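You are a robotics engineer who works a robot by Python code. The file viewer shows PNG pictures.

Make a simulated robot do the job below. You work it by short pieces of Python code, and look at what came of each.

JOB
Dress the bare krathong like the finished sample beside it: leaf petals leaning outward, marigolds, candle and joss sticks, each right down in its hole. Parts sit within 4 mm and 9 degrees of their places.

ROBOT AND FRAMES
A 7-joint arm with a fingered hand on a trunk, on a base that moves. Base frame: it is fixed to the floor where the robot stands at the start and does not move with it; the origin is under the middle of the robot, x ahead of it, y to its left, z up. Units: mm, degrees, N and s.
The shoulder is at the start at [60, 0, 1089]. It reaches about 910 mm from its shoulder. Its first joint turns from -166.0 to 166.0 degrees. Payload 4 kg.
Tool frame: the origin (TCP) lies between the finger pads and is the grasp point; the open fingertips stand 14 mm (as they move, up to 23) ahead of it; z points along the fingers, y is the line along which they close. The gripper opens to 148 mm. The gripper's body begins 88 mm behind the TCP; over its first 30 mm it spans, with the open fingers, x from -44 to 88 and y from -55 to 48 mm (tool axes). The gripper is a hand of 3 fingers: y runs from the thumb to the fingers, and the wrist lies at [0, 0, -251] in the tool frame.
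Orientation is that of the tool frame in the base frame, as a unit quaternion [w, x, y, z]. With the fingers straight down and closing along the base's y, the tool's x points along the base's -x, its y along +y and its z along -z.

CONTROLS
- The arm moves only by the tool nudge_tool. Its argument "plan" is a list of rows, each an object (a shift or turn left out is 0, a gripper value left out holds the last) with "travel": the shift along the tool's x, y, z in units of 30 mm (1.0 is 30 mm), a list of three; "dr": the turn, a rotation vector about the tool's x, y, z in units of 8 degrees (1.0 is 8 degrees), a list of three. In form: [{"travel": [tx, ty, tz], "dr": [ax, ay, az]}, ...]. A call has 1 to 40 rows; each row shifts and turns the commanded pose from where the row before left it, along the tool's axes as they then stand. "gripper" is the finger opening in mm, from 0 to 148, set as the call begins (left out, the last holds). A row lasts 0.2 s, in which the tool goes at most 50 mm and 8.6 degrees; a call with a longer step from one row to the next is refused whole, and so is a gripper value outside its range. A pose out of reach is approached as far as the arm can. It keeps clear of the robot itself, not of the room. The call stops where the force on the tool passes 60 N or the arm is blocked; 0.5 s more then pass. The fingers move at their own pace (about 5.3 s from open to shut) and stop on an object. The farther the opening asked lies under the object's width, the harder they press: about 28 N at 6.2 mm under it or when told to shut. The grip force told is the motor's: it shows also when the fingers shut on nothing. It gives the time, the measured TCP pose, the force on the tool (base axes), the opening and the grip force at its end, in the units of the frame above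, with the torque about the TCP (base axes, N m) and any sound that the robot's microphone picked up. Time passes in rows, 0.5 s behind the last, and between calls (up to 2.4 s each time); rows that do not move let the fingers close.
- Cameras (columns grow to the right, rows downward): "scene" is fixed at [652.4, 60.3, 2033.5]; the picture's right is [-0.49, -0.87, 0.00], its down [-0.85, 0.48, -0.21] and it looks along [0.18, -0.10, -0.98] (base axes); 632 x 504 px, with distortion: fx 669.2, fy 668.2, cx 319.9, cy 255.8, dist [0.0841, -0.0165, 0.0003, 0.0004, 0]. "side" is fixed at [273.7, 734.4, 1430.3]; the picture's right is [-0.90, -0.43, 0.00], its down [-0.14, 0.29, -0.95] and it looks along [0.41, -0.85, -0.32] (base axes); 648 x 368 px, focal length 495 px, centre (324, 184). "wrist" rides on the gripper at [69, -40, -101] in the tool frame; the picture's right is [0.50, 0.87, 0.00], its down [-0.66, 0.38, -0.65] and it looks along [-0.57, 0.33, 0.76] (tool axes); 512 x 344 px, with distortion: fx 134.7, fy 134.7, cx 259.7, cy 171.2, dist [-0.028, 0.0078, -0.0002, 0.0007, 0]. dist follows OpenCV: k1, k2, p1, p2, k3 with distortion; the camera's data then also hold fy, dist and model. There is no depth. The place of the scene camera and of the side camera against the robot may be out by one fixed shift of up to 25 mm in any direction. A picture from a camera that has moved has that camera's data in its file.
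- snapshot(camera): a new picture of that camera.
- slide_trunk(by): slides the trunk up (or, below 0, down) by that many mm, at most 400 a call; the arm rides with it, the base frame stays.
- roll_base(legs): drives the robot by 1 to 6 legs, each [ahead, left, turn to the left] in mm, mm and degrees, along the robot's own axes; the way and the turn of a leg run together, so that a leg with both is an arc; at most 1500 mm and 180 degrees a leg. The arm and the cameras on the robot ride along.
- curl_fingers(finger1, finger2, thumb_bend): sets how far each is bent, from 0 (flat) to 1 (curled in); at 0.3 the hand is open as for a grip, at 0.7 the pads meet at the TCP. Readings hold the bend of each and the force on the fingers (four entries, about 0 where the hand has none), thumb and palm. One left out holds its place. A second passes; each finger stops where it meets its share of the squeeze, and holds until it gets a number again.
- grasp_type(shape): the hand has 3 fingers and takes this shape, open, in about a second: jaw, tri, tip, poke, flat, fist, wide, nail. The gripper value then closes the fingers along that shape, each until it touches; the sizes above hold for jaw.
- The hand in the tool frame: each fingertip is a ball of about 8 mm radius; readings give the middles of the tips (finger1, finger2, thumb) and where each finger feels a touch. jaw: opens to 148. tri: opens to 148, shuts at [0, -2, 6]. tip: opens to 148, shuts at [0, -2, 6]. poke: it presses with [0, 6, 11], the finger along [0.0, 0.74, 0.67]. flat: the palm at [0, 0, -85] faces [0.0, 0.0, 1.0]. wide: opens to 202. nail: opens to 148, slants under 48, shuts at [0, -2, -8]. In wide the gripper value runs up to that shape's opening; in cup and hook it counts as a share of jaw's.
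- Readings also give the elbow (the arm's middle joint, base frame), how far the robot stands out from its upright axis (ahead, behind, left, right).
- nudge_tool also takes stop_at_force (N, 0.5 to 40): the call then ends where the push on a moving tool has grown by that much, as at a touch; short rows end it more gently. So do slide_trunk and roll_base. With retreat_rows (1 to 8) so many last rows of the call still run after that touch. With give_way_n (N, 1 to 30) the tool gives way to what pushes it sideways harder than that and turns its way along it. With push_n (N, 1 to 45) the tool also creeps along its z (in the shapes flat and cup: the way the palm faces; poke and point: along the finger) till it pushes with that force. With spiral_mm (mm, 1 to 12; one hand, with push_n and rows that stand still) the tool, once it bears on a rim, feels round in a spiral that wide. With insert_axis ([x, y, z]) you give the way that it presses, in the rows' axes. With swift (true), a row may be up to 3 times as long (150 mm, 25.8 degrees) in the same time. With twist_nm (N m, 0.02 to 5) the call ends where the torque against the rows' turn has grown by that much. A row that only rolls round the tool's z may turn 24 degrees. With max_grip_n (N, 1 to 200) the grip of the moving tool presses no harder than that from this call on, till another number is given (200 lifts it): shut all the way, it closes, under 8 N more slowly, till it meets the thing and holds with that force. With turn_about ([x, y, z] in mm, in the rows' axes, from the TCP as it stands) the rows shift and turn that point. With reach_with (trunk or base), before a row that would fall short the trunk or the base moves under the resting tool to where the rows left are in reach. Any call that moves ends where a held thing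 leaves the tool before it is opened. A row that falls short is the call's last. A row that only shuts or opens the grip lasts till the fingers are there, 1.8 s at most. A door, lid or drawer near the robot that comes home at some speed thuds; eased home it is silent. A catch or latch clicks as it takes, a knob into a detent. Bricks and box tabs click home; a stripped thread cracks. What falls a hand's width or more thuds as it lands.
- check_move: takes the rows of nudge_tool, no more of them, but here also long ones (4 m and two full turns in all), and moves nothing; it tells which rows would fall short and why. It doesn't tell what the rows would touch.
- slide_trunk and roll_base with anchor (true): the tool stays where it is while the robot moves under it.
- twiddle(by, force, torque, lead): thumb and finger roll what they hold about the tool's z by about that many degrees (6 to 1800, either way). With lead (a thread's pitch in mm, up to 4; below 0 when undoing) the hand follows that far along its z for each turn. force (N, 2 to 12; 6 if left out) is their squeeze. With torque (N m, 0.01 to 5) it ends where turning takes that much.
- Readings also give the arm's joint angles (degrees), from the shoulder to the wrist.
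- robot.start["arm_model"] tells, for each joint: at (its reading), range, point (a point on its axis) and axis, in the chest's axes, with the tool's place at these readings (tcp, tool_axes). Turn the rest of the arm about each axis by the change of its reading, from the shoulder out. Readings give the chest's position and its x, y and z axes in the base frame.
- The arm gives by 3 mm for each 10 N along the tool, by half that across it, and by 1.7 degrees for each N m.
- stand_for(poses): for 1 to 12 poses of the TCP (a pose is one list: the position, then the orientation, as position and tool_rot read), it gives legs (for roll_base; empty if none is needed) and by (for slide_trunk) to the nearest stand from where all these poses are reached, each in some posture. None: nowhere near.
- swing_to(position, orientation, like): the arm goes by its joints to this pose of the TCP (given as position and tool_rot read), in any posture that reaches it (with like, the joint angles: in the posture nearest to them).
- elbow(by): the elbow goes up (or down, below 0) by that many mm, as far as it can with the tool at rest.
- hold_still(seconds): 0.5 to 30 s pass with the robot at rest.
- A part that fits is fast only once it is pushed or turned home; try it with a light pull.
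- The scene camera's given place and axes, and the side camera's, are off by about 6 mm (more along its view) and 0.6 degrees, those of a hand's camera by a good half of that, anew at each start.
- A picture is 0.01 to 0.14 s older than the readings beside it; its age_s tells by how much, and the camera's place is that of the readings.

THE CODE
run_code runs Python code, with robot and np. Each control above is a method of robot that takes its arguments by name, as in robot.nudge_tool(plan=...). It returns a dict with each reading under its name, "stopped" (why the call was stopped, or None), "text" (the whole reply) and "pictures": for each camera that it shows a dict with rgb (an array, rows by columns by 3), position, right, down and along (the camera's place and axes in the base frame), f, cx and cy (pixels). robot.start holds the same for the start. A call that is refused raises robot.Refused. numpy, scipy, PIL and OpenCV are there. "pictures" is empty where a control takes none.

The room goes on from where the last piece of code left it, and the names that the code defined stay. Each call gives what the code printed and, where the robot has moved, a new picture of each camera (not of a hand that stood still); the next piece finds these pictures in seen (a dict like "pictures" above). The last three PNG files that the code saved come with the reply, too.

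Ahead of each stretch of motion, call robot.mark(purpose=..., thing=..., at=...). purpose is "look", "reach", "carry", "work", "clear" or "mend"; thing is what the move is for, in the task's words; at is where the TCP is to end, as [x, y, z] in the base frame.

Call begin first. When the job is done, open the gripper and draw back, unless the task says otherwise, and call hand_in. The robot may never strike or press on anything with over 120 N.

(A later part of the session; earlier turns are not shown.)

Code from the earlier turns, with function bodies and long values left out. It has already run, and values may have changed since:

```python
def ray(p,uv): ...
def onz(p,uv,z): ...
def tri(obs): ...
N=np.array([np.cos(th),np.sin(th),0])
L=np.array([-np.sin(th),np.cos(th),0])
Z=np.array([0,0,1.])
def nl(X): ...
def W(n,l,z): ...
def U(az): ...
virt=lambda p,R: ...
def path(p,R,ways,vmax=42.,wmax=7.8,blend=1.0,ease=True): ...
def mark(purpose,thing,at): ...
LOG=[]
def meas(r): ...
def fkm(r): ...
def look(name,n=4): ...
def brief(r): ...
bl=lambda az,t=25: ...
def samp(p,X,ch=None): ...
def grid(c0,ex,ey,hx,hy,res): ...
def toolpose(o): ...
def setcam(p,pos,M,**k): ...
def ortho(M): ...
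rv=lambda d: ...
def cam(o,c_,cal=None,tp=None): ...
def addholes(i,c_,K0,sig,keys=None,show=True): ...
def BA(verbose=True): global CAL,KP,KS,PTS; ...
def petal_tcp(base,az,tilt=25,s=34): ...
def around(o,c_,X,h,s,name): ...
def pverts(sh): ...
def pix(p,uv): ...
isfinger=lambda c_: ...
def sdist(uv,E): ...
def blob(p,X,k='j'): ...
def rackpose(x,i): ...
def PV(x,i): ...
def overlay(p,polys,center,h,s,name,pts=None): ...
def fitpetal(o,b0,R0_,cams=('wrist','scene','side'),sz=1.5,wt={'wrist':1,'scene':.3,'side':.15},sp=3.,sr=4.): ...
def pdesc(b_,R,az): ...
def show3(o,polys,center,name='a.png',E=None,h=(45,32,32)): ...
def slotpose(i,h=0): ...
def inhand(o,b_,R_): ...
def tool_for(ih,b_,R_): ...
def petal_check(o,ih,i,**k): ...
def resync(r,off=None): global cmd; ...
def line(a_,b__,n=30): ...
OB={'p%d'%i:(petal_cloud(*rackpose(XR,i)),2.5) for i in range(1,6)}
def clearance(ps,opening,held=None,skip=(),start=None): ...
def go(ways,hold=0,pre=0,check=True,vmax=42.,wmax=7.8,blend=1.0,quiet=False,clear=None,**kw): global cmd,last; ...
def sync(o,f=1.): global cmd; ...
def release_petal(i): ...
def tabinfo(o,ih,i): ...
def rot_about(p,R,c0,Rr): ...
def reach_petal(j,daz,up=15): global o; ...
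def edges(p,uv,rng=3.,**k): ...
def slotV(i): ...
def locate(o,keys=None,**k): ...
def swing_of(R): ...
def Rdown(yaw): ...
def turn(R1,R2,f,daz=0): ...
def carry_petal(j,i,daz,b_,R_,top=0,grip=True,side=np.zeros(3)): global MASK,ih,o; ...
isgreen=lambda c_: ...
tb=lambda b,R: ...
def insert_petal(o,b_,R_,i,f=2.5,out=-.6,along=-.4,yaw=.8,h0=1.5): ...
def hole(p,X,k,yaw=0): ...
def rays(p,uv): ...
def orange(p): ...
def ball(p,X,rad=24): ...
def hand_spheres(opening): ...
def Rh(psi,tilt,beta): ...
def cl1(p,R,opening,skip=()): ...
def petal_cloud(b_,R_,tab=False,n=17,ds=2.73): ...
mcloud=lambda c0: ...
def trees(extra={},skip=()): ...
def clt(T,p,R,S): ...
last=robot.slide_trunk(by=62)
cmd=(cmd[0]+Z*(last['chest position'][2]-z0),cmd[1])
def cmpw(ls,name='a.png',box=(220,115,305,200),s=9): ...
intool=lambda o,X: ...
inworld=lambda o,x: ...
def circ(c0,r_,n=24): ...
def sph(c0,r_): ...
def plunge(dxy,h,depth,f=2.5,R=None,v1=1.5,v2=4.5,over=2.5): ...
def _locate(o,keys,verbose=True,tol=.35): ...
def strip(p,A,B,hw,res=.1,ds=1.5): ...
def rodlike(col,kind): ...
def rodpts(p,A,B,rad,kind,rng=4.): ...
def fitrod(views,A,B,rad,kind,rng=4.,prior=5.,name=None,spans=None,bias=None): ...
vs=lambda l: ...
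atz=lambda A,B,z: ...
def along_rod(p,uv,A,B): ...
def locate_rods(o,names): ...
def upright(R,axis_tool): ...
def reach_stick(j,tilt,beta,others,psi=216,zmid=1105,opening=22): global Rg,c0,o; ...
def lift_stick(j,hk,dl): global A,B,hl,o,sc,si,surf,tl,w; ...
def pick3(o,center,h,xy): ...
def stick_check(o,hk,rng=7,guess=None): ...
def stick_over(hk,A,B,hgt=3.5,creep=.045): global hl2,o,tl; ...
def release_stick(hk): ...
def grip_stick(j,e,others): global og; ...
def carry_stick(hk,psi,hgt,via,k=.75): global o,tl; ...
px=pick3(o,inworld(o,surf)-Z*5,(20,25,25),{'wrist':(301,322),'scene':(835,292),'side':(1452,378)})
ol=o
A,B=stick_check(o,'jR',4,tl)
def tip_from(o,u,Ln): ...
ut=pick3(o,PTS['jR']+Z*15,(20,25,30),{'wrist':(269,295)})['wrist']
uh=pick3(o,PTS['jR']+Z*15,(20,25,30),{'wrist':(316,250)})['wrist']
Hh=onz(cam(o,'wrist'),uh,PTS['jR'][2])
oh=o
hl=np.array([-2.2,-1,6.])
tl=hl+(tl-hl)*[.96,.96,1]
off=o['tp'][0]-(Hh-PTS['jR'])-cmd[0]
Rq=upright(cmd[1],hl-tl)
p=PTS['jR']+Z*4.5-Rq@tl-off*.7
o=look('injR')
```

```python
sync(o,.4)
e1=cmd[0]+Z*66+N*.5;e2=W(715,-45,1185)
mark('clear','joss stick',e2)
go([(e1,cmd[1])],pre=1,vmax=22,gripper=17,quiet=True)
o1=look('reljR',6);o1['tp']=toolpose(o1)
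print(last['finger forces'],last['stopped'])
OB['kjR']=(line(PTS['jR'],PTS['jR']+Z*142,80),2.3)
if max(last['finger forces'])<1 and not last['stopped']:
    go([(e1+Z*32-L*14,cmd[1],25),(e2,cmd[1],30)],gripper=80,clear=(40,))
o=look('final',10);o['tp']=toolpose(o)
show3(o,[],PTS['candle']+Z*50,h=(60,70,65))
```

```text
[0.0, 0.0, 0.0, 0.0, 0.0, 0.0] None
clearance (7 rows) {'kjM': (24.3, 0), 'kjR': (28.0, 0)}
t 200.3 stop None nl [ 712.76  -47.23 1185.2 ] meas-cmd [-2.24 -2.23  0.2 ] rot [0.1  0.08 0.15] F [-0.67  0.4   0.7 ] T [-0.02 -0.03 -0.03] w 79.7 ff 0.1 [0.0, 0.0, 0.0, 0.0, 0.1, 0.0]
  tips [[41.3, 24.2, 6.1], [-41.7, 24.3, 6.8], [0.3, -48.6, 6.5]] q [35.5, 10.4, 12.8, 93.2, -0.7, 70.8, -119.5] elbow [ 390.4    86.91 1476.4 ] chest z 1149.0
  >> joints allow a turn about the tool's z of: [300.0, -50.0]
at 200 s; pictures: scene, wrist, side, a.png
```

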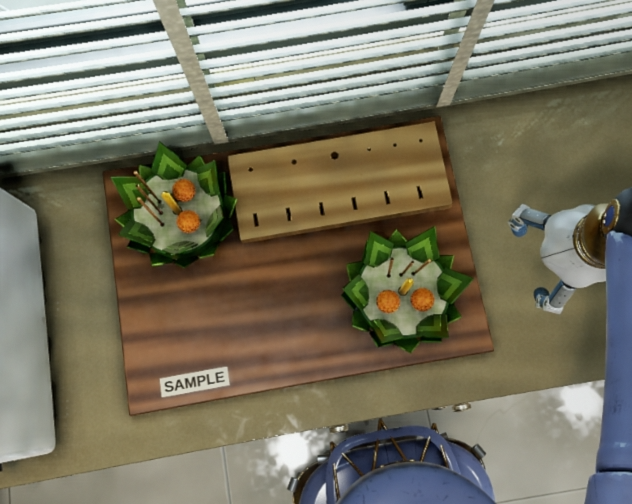

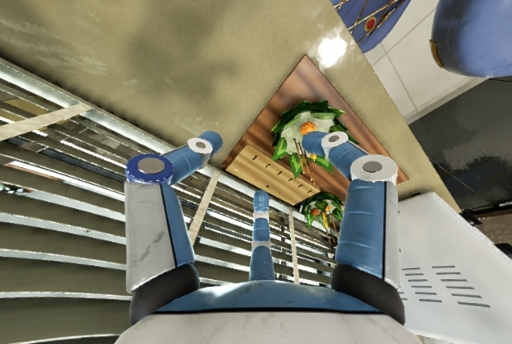

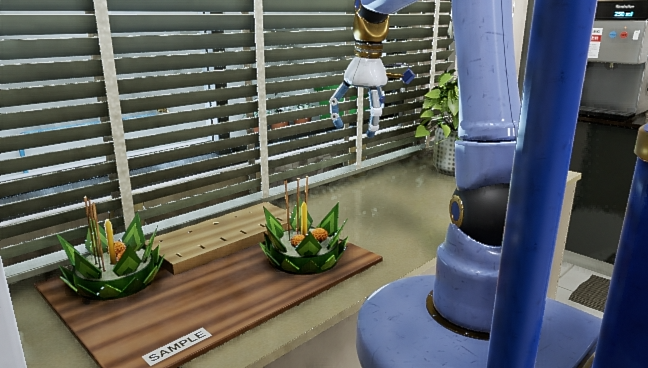

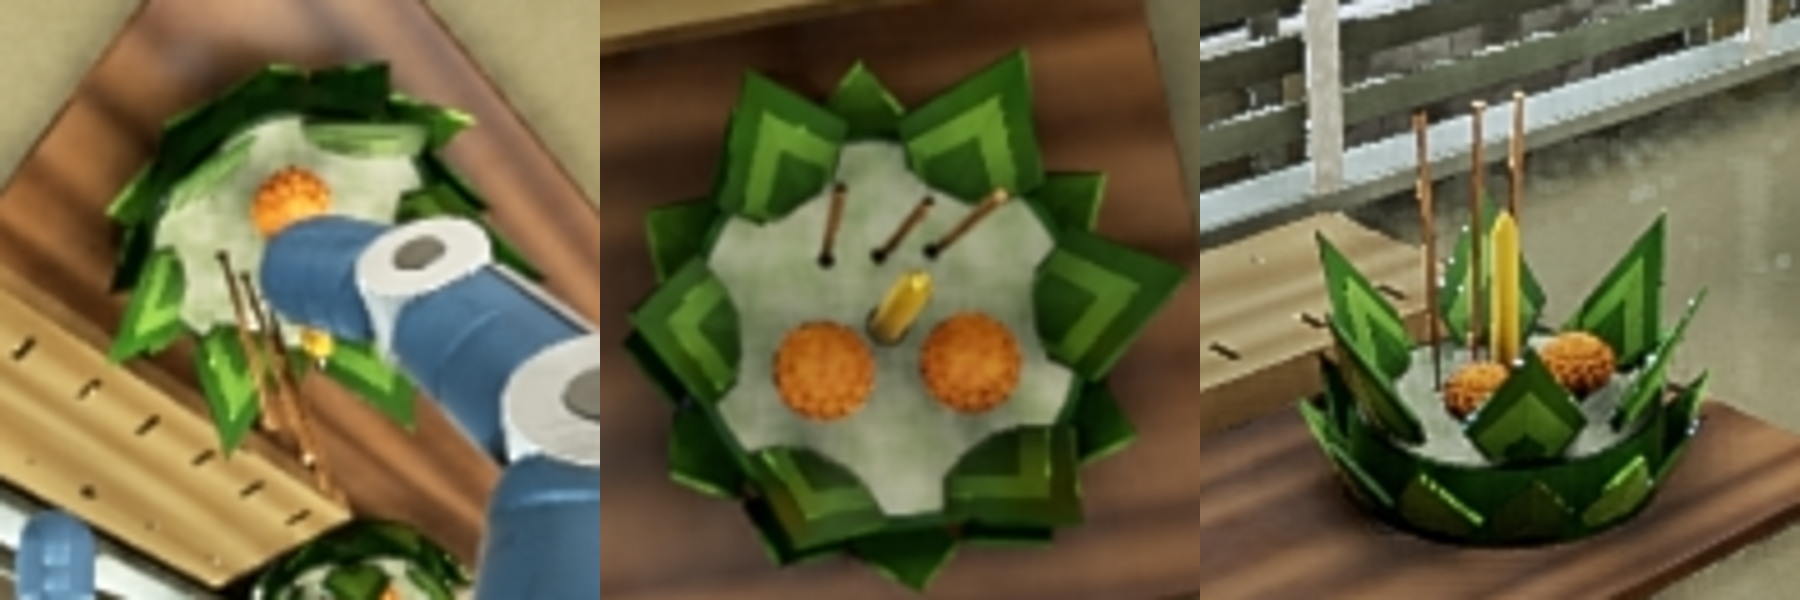

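```python
from PIL import Image
def big(img,box,s): return Image.fromarray(np.clip(img,0,255).astype(np.uint8)).crop(box).resize(((box[2]-box[0])*s,(box[3]-box[1])*s),Image.BICUBIC)
def pair(a,b,name):
    im=Image.new('RGB',(a.width+b.width,max(a.height,b.height)));im.paste(a,(0,0));im.paste(b,(a.width,0));im.save(name)
bs=[(102,135,242,275),(337,219,477,359)];bd=[(45,180,175,310),(240,160,370,290)]
pair(big(o['scene']['rgb'],bs[0],7),big(o['scene']['rgb'],bs[1],7),'a.png')
pair(big(o['side']['rgb'],bd[0],7),big(o['side']['rgb'],bd[1],7),'b.png')
big(o1['wrist']['rgb'],(200,10,380,190),6).save('c.png')
```

```text
at 200 s; pictures: a.png, b.png, c.png
```

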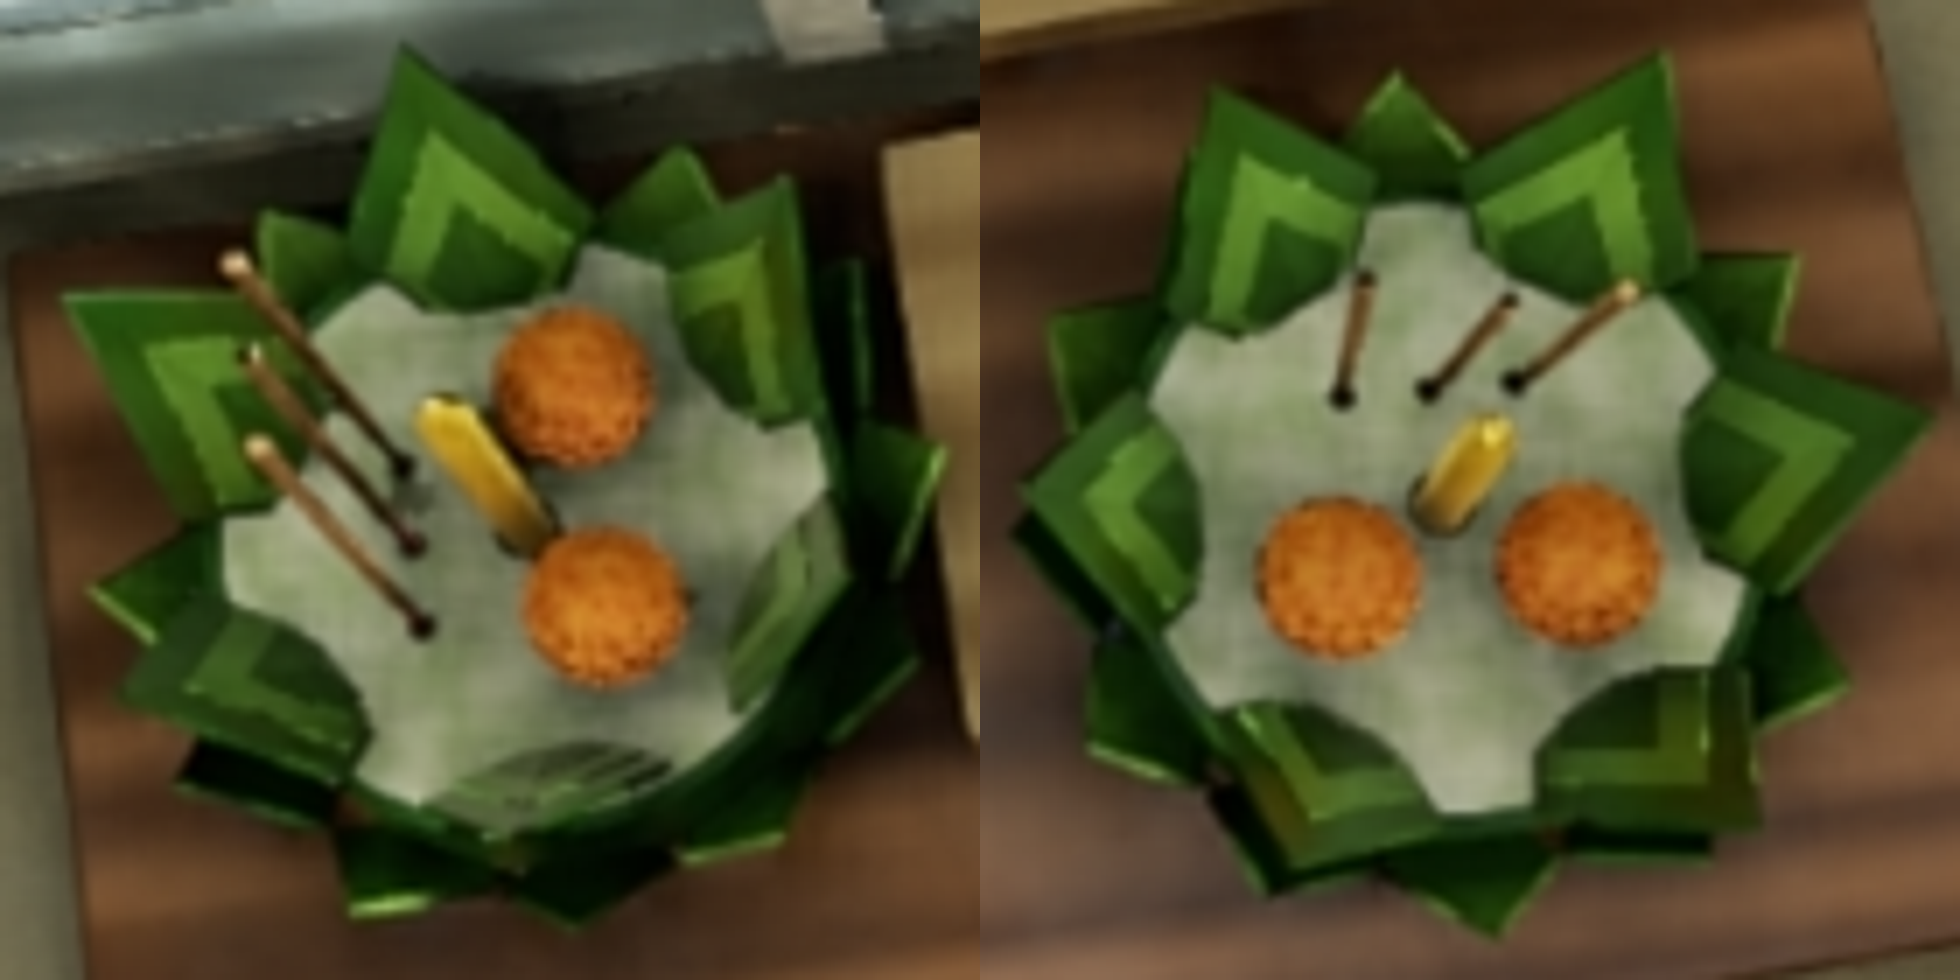

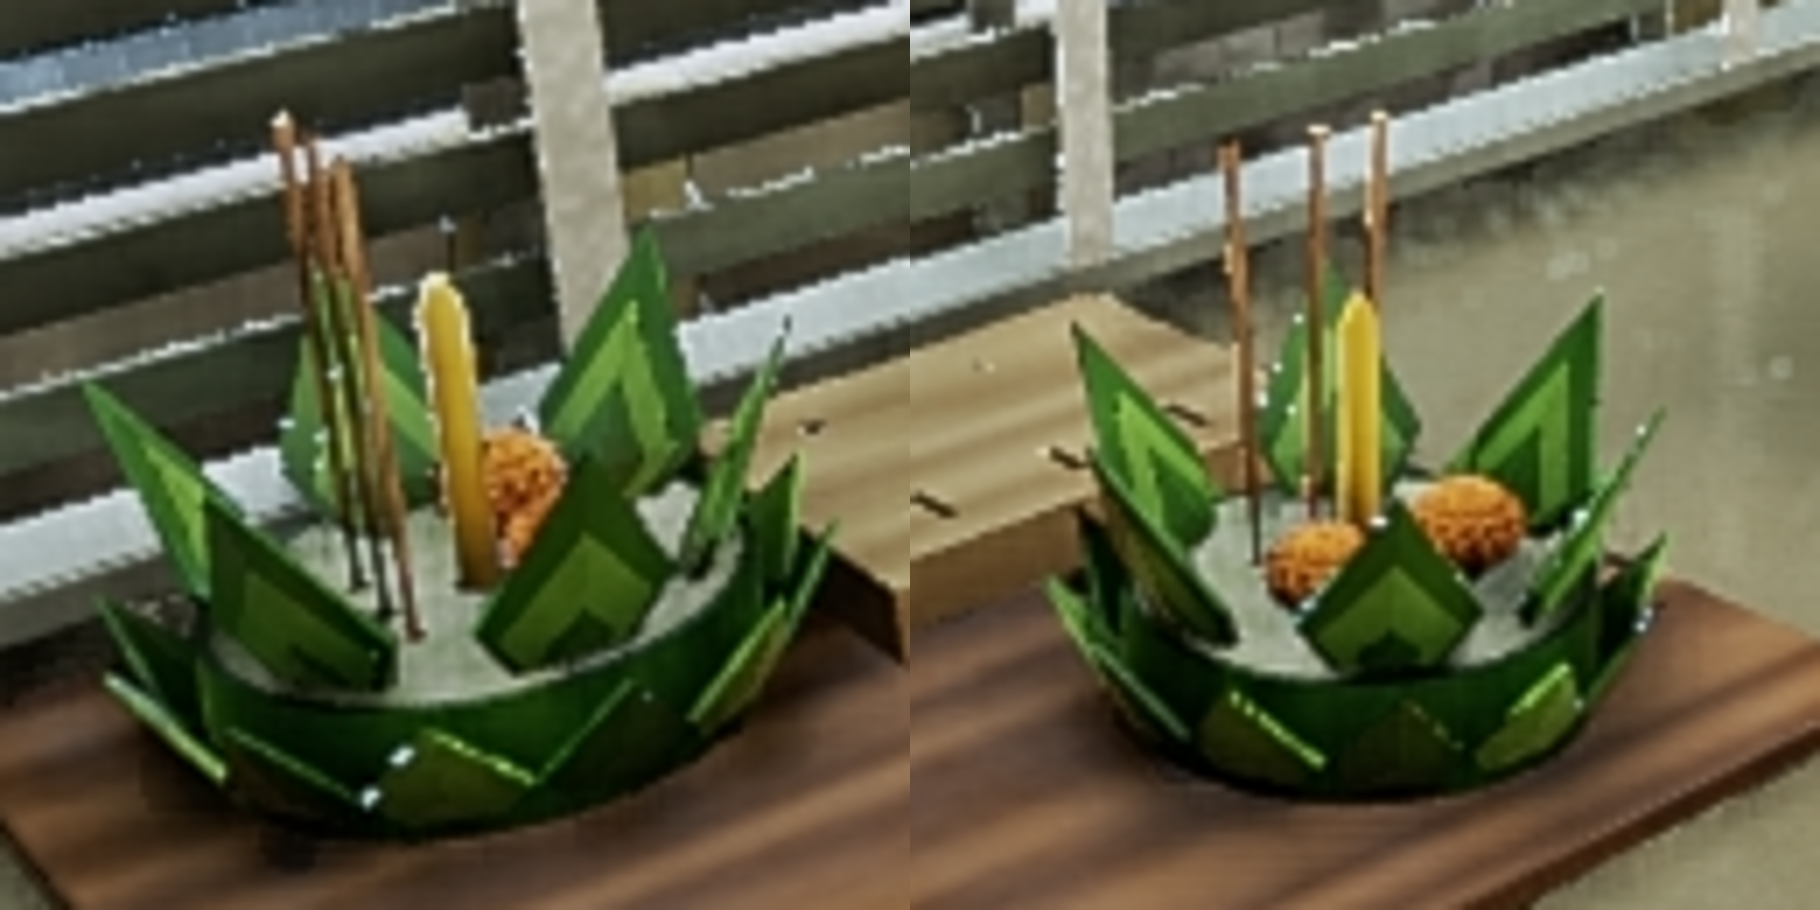

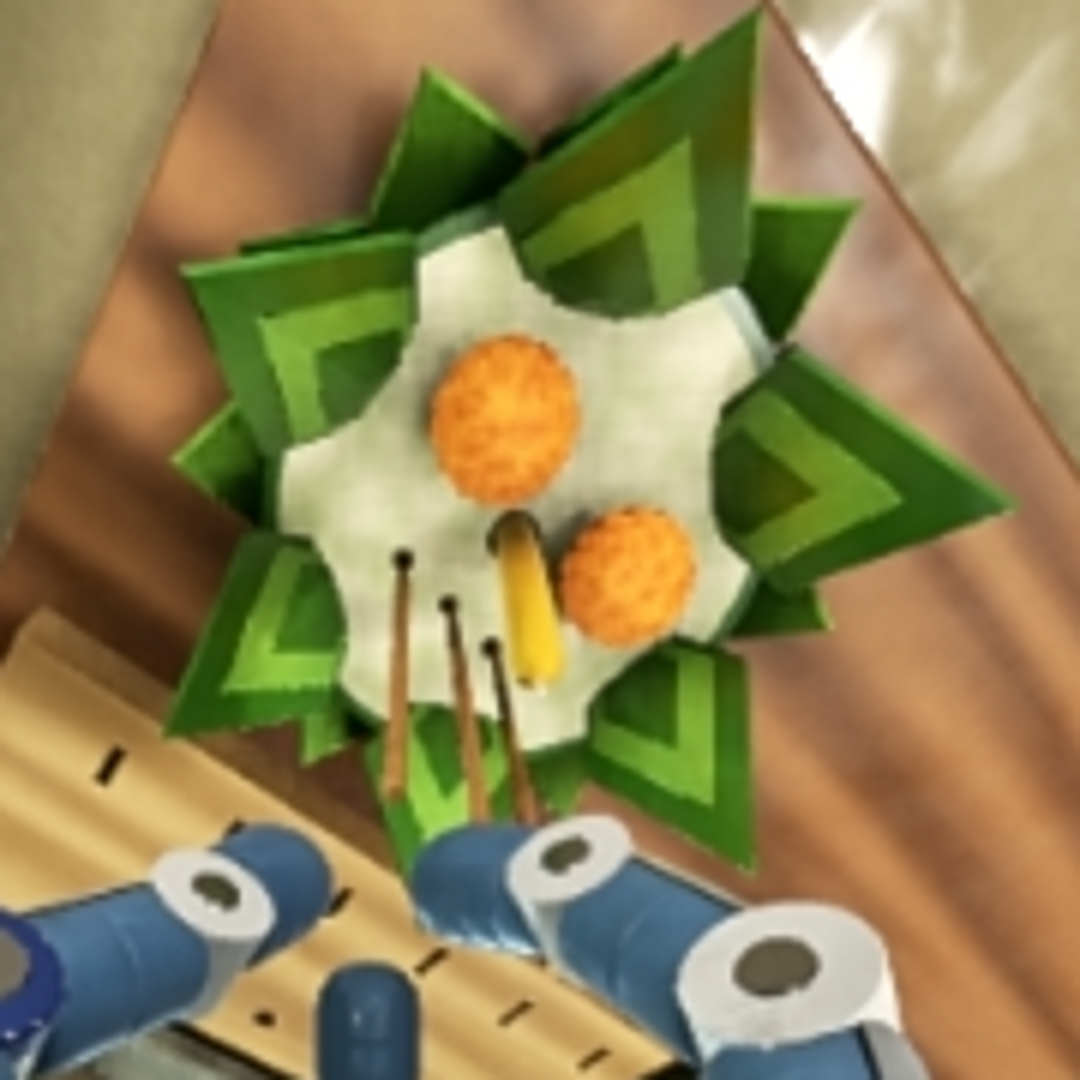

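```python
sc,si,wr=cam(o,'scene'),cam(o,'side'),cam(o1,'wrist')
S_=lambda k,x,y:(sc,np.array([bs[k][0]+(x-980*k)/7,bs[k][1]+y/7]))
D_=lambda k,x,y:(si,np.array([bd[k][0]+(x-910*k)/7,bd[k][1]+y/7]))
W_=lambda x,y:(wr,np.array([200+x/6,10+y/6]))
c0s=tri([S_(0,527,527),D_(0,478,585)]);print('sample centre',nl(c0s[0]),c0s[1]);c0s=c0s[0]
smp={'pet a':[S_(0,403,42),D_(0,315,262)],'pet b':[S_(0,790,175),D_(0,648,225)],'pet c':[S_(0,62,295),D_(0,82,378)],'pet d':[S_(0,120,692),D_(0,205,485)],'pet f':[S_(0,850,580),D_(0,790,318)],
 'stick a':[S_(0,234,263),D_(0,283,122)],'stick c':[S_(0,259,447),D_(0,342,163)],'hole a':[S_(0,402,466),D_(0,360,585)],'hole c':[S_(0,421,626),D_(0,414,636)],'candle':[S_(0,436,415),D_(0,440,280)],'mari':[S_(0,574,386),D_(0,511,476)]}
for k,v in smp.items():
    X,r_=tri(v);d=nl(X-c0s);print('sample',k,'r %.1f h %.1f'%(np.hypot(*d[:2]),d[2]),r_)
our={'s0':[S_(1,1933,415),D_(1,1602,290),W_(180,270)],'s1':[S_(1,1667,50),D_(1,1330,255),W_(163,738)],'s2':[S_(1,1215,85),D_(1,1073,320)],'s3':[S_(1,1020,490),D_(1,1088,448),W_(755,872)],'s4':[S_(1,1295,868),D_(1,1402,497),W_(1018,506)],'s5':[S_(1,1762,828),D_(1,1665,408),W_(760,3)],
 'jL':[S_(1,1366,278),D_(1,1229,150)],'jM':[S_(1,1509,301),D_(1,1318,129)],'jR':[S_(1,1628,291),D_(1,1380,117),W_(394,792)],'candle':[S_(1,1492,434),D_(1,1357,298),W_(540,680)],'mL':[S_(1,1339,578),W_(629,577),D_(1,1325,565)],'mR':[S_(1,1579,564),D_(1,1469,519),W_(505,421)]}
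for k,v in our.items():
    X,r_=tri(v);d=nl(X-PTS['candle']);e=nl(X-PTS[k]);h_=nl(PTS[k]-PTS['candle'])
    print('ours',k,'r %.1f h %.1f'%(np.hypot(*d[:2]),d[2]),'from hole',e[:2],'lean %.1f'%np.degrees(np.arctan2(np.hypot(*e[:2]),e[2])),'az err %.1f'%((np.degrees(np.arctan2(d[1],d[0])-np.arctan2(h_[1],h_[0]))+180)%360-180) if k[0]=='s' else '',r_)
pair(big(robot.start['pictures']['scene']['rgb'],(80,90,520,430),2),big(o['scene']['rgb'],(80,90,520,430),2),'a.png')
```

```text
sample centre [938.76 446.67 937.41] [0.1, 0.1]
sample pet a r 94.1 h 72.4 [0.2, 0.2]
sample pet b r 94.2 h 75.0 [0.2, 0.2]
sample pet c r 92.3 h 76.2 [0.3, 0.3]
sample pet d r 91.3 h 75.9 [0.4, 0.4]
sample pet f r 94.1 h 74.2 [0.3, 0.3]
sample stick a r 32.7 h 144.3 [0.6, 0.6]
sample stick c r 33.0 h 143.4 [0.8, 0.8]
sample hole a r 32.3 h 2.6 [0.4, 0.4]
sample hole c r 33.8 h 2.0 [0.6, 0.6]
sample candle r 3.1 h 96.1 [0.4, 0.4]
sample mari r 32.2 h 19.3 [2.1, 2.1]
ours s0 r 99.0 h 71.9 from hole [ -4.56 -38.93] lean 28.6 az err -0.4 [1.2, 0.4, 0.9]
ours s1 r 98.7 h 71.3 from hole [ 30.29 -24.45] lean 28.6 az err -1.3 [0.5, 1.3, 0.9]
ours s2 r 98.1 h 71.8 from hole [35.4  14.71] lean 28.1 az err -0.7 [0.1, 0.1]
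ours s3 r 98.6 h 70.7 from hole [ 3.66 38.57] lean 28.7 az err 0.1 [0.3, 0.4, 0.4]
ours s4 r 99.0 h 71.3 from hole [-32.03  22.33] lean 28.7 az err 0.3 [0.5, 0.3, 0.5]
ours s5 r 99.7 h 71.4 from hole [-35.86 -17.14] lean 29.1 az err 0.5 [0.3, 0.1, 0.2]
ours jL r 37.9 h 140.3 from hole [-0.55  7.97] lean 3.3  [0.1, 0.1]
ours jM r 17.8 h 143.2 from hole [-9.07  1.04] lean 3.6  [0.1, 0.1]
ours jR r 29.9 h 142.2 from hole [-9.35 -2.87] lean 3.9  [0.1, 0.3, 0.3]
ours candle r 0.5 h 93.2 from hole [-0.3  -0.34] lean 0.3  [0.3, 0.1, 0.3]
ours mL r 32.1 h 17.7 from hole [-0.22 -0.48] lean 1.7  [0.4, 0.4, 0.2]
ours mR r 34.2 h 17.8 from hole [-1.74 -0.85] lean 6.2  [0.8, 0.5, 0.3]
at 200 s; pictures: a.png
```

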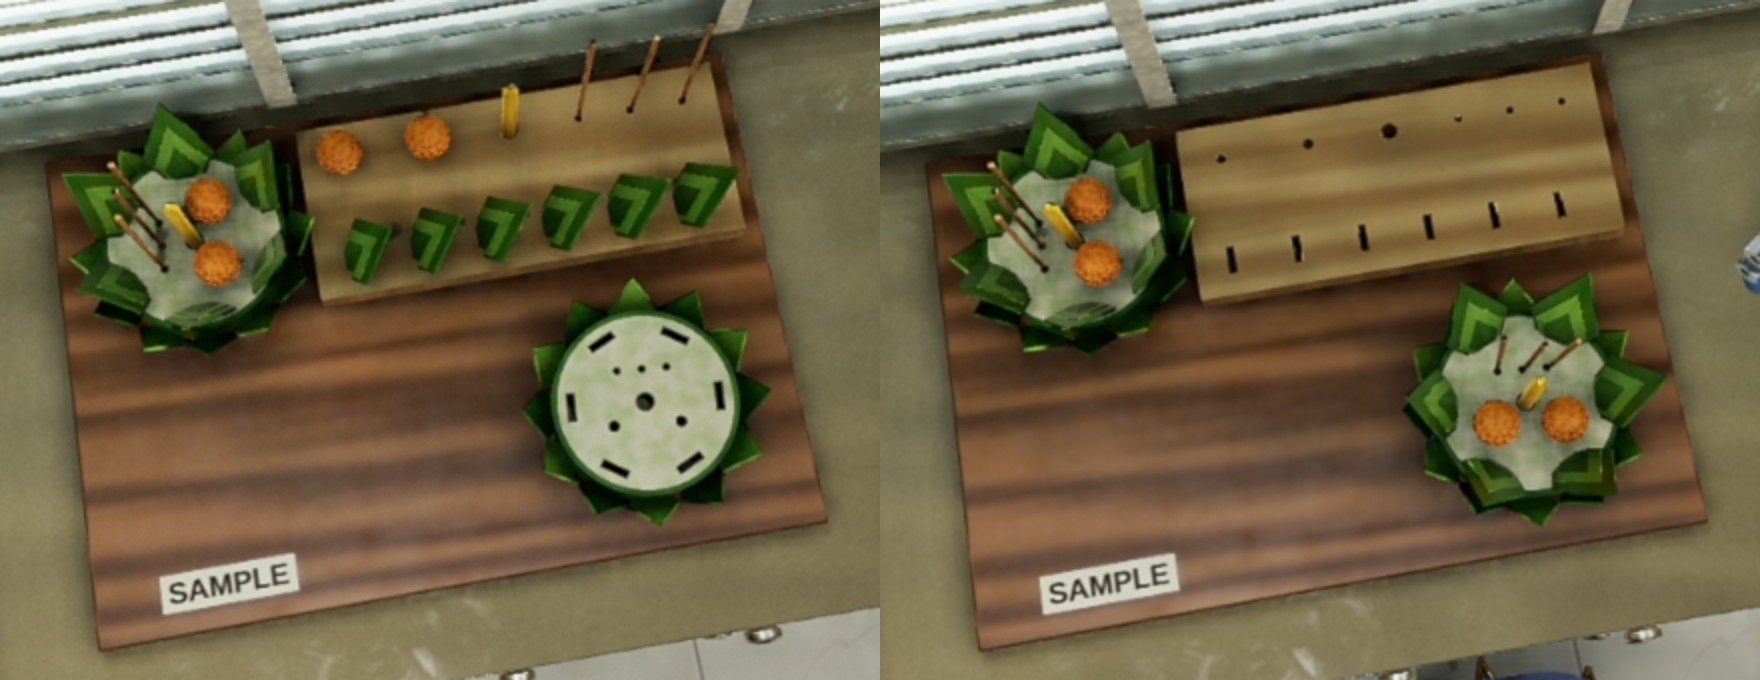

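Request:
hand_in()

```text
Handed in.
```

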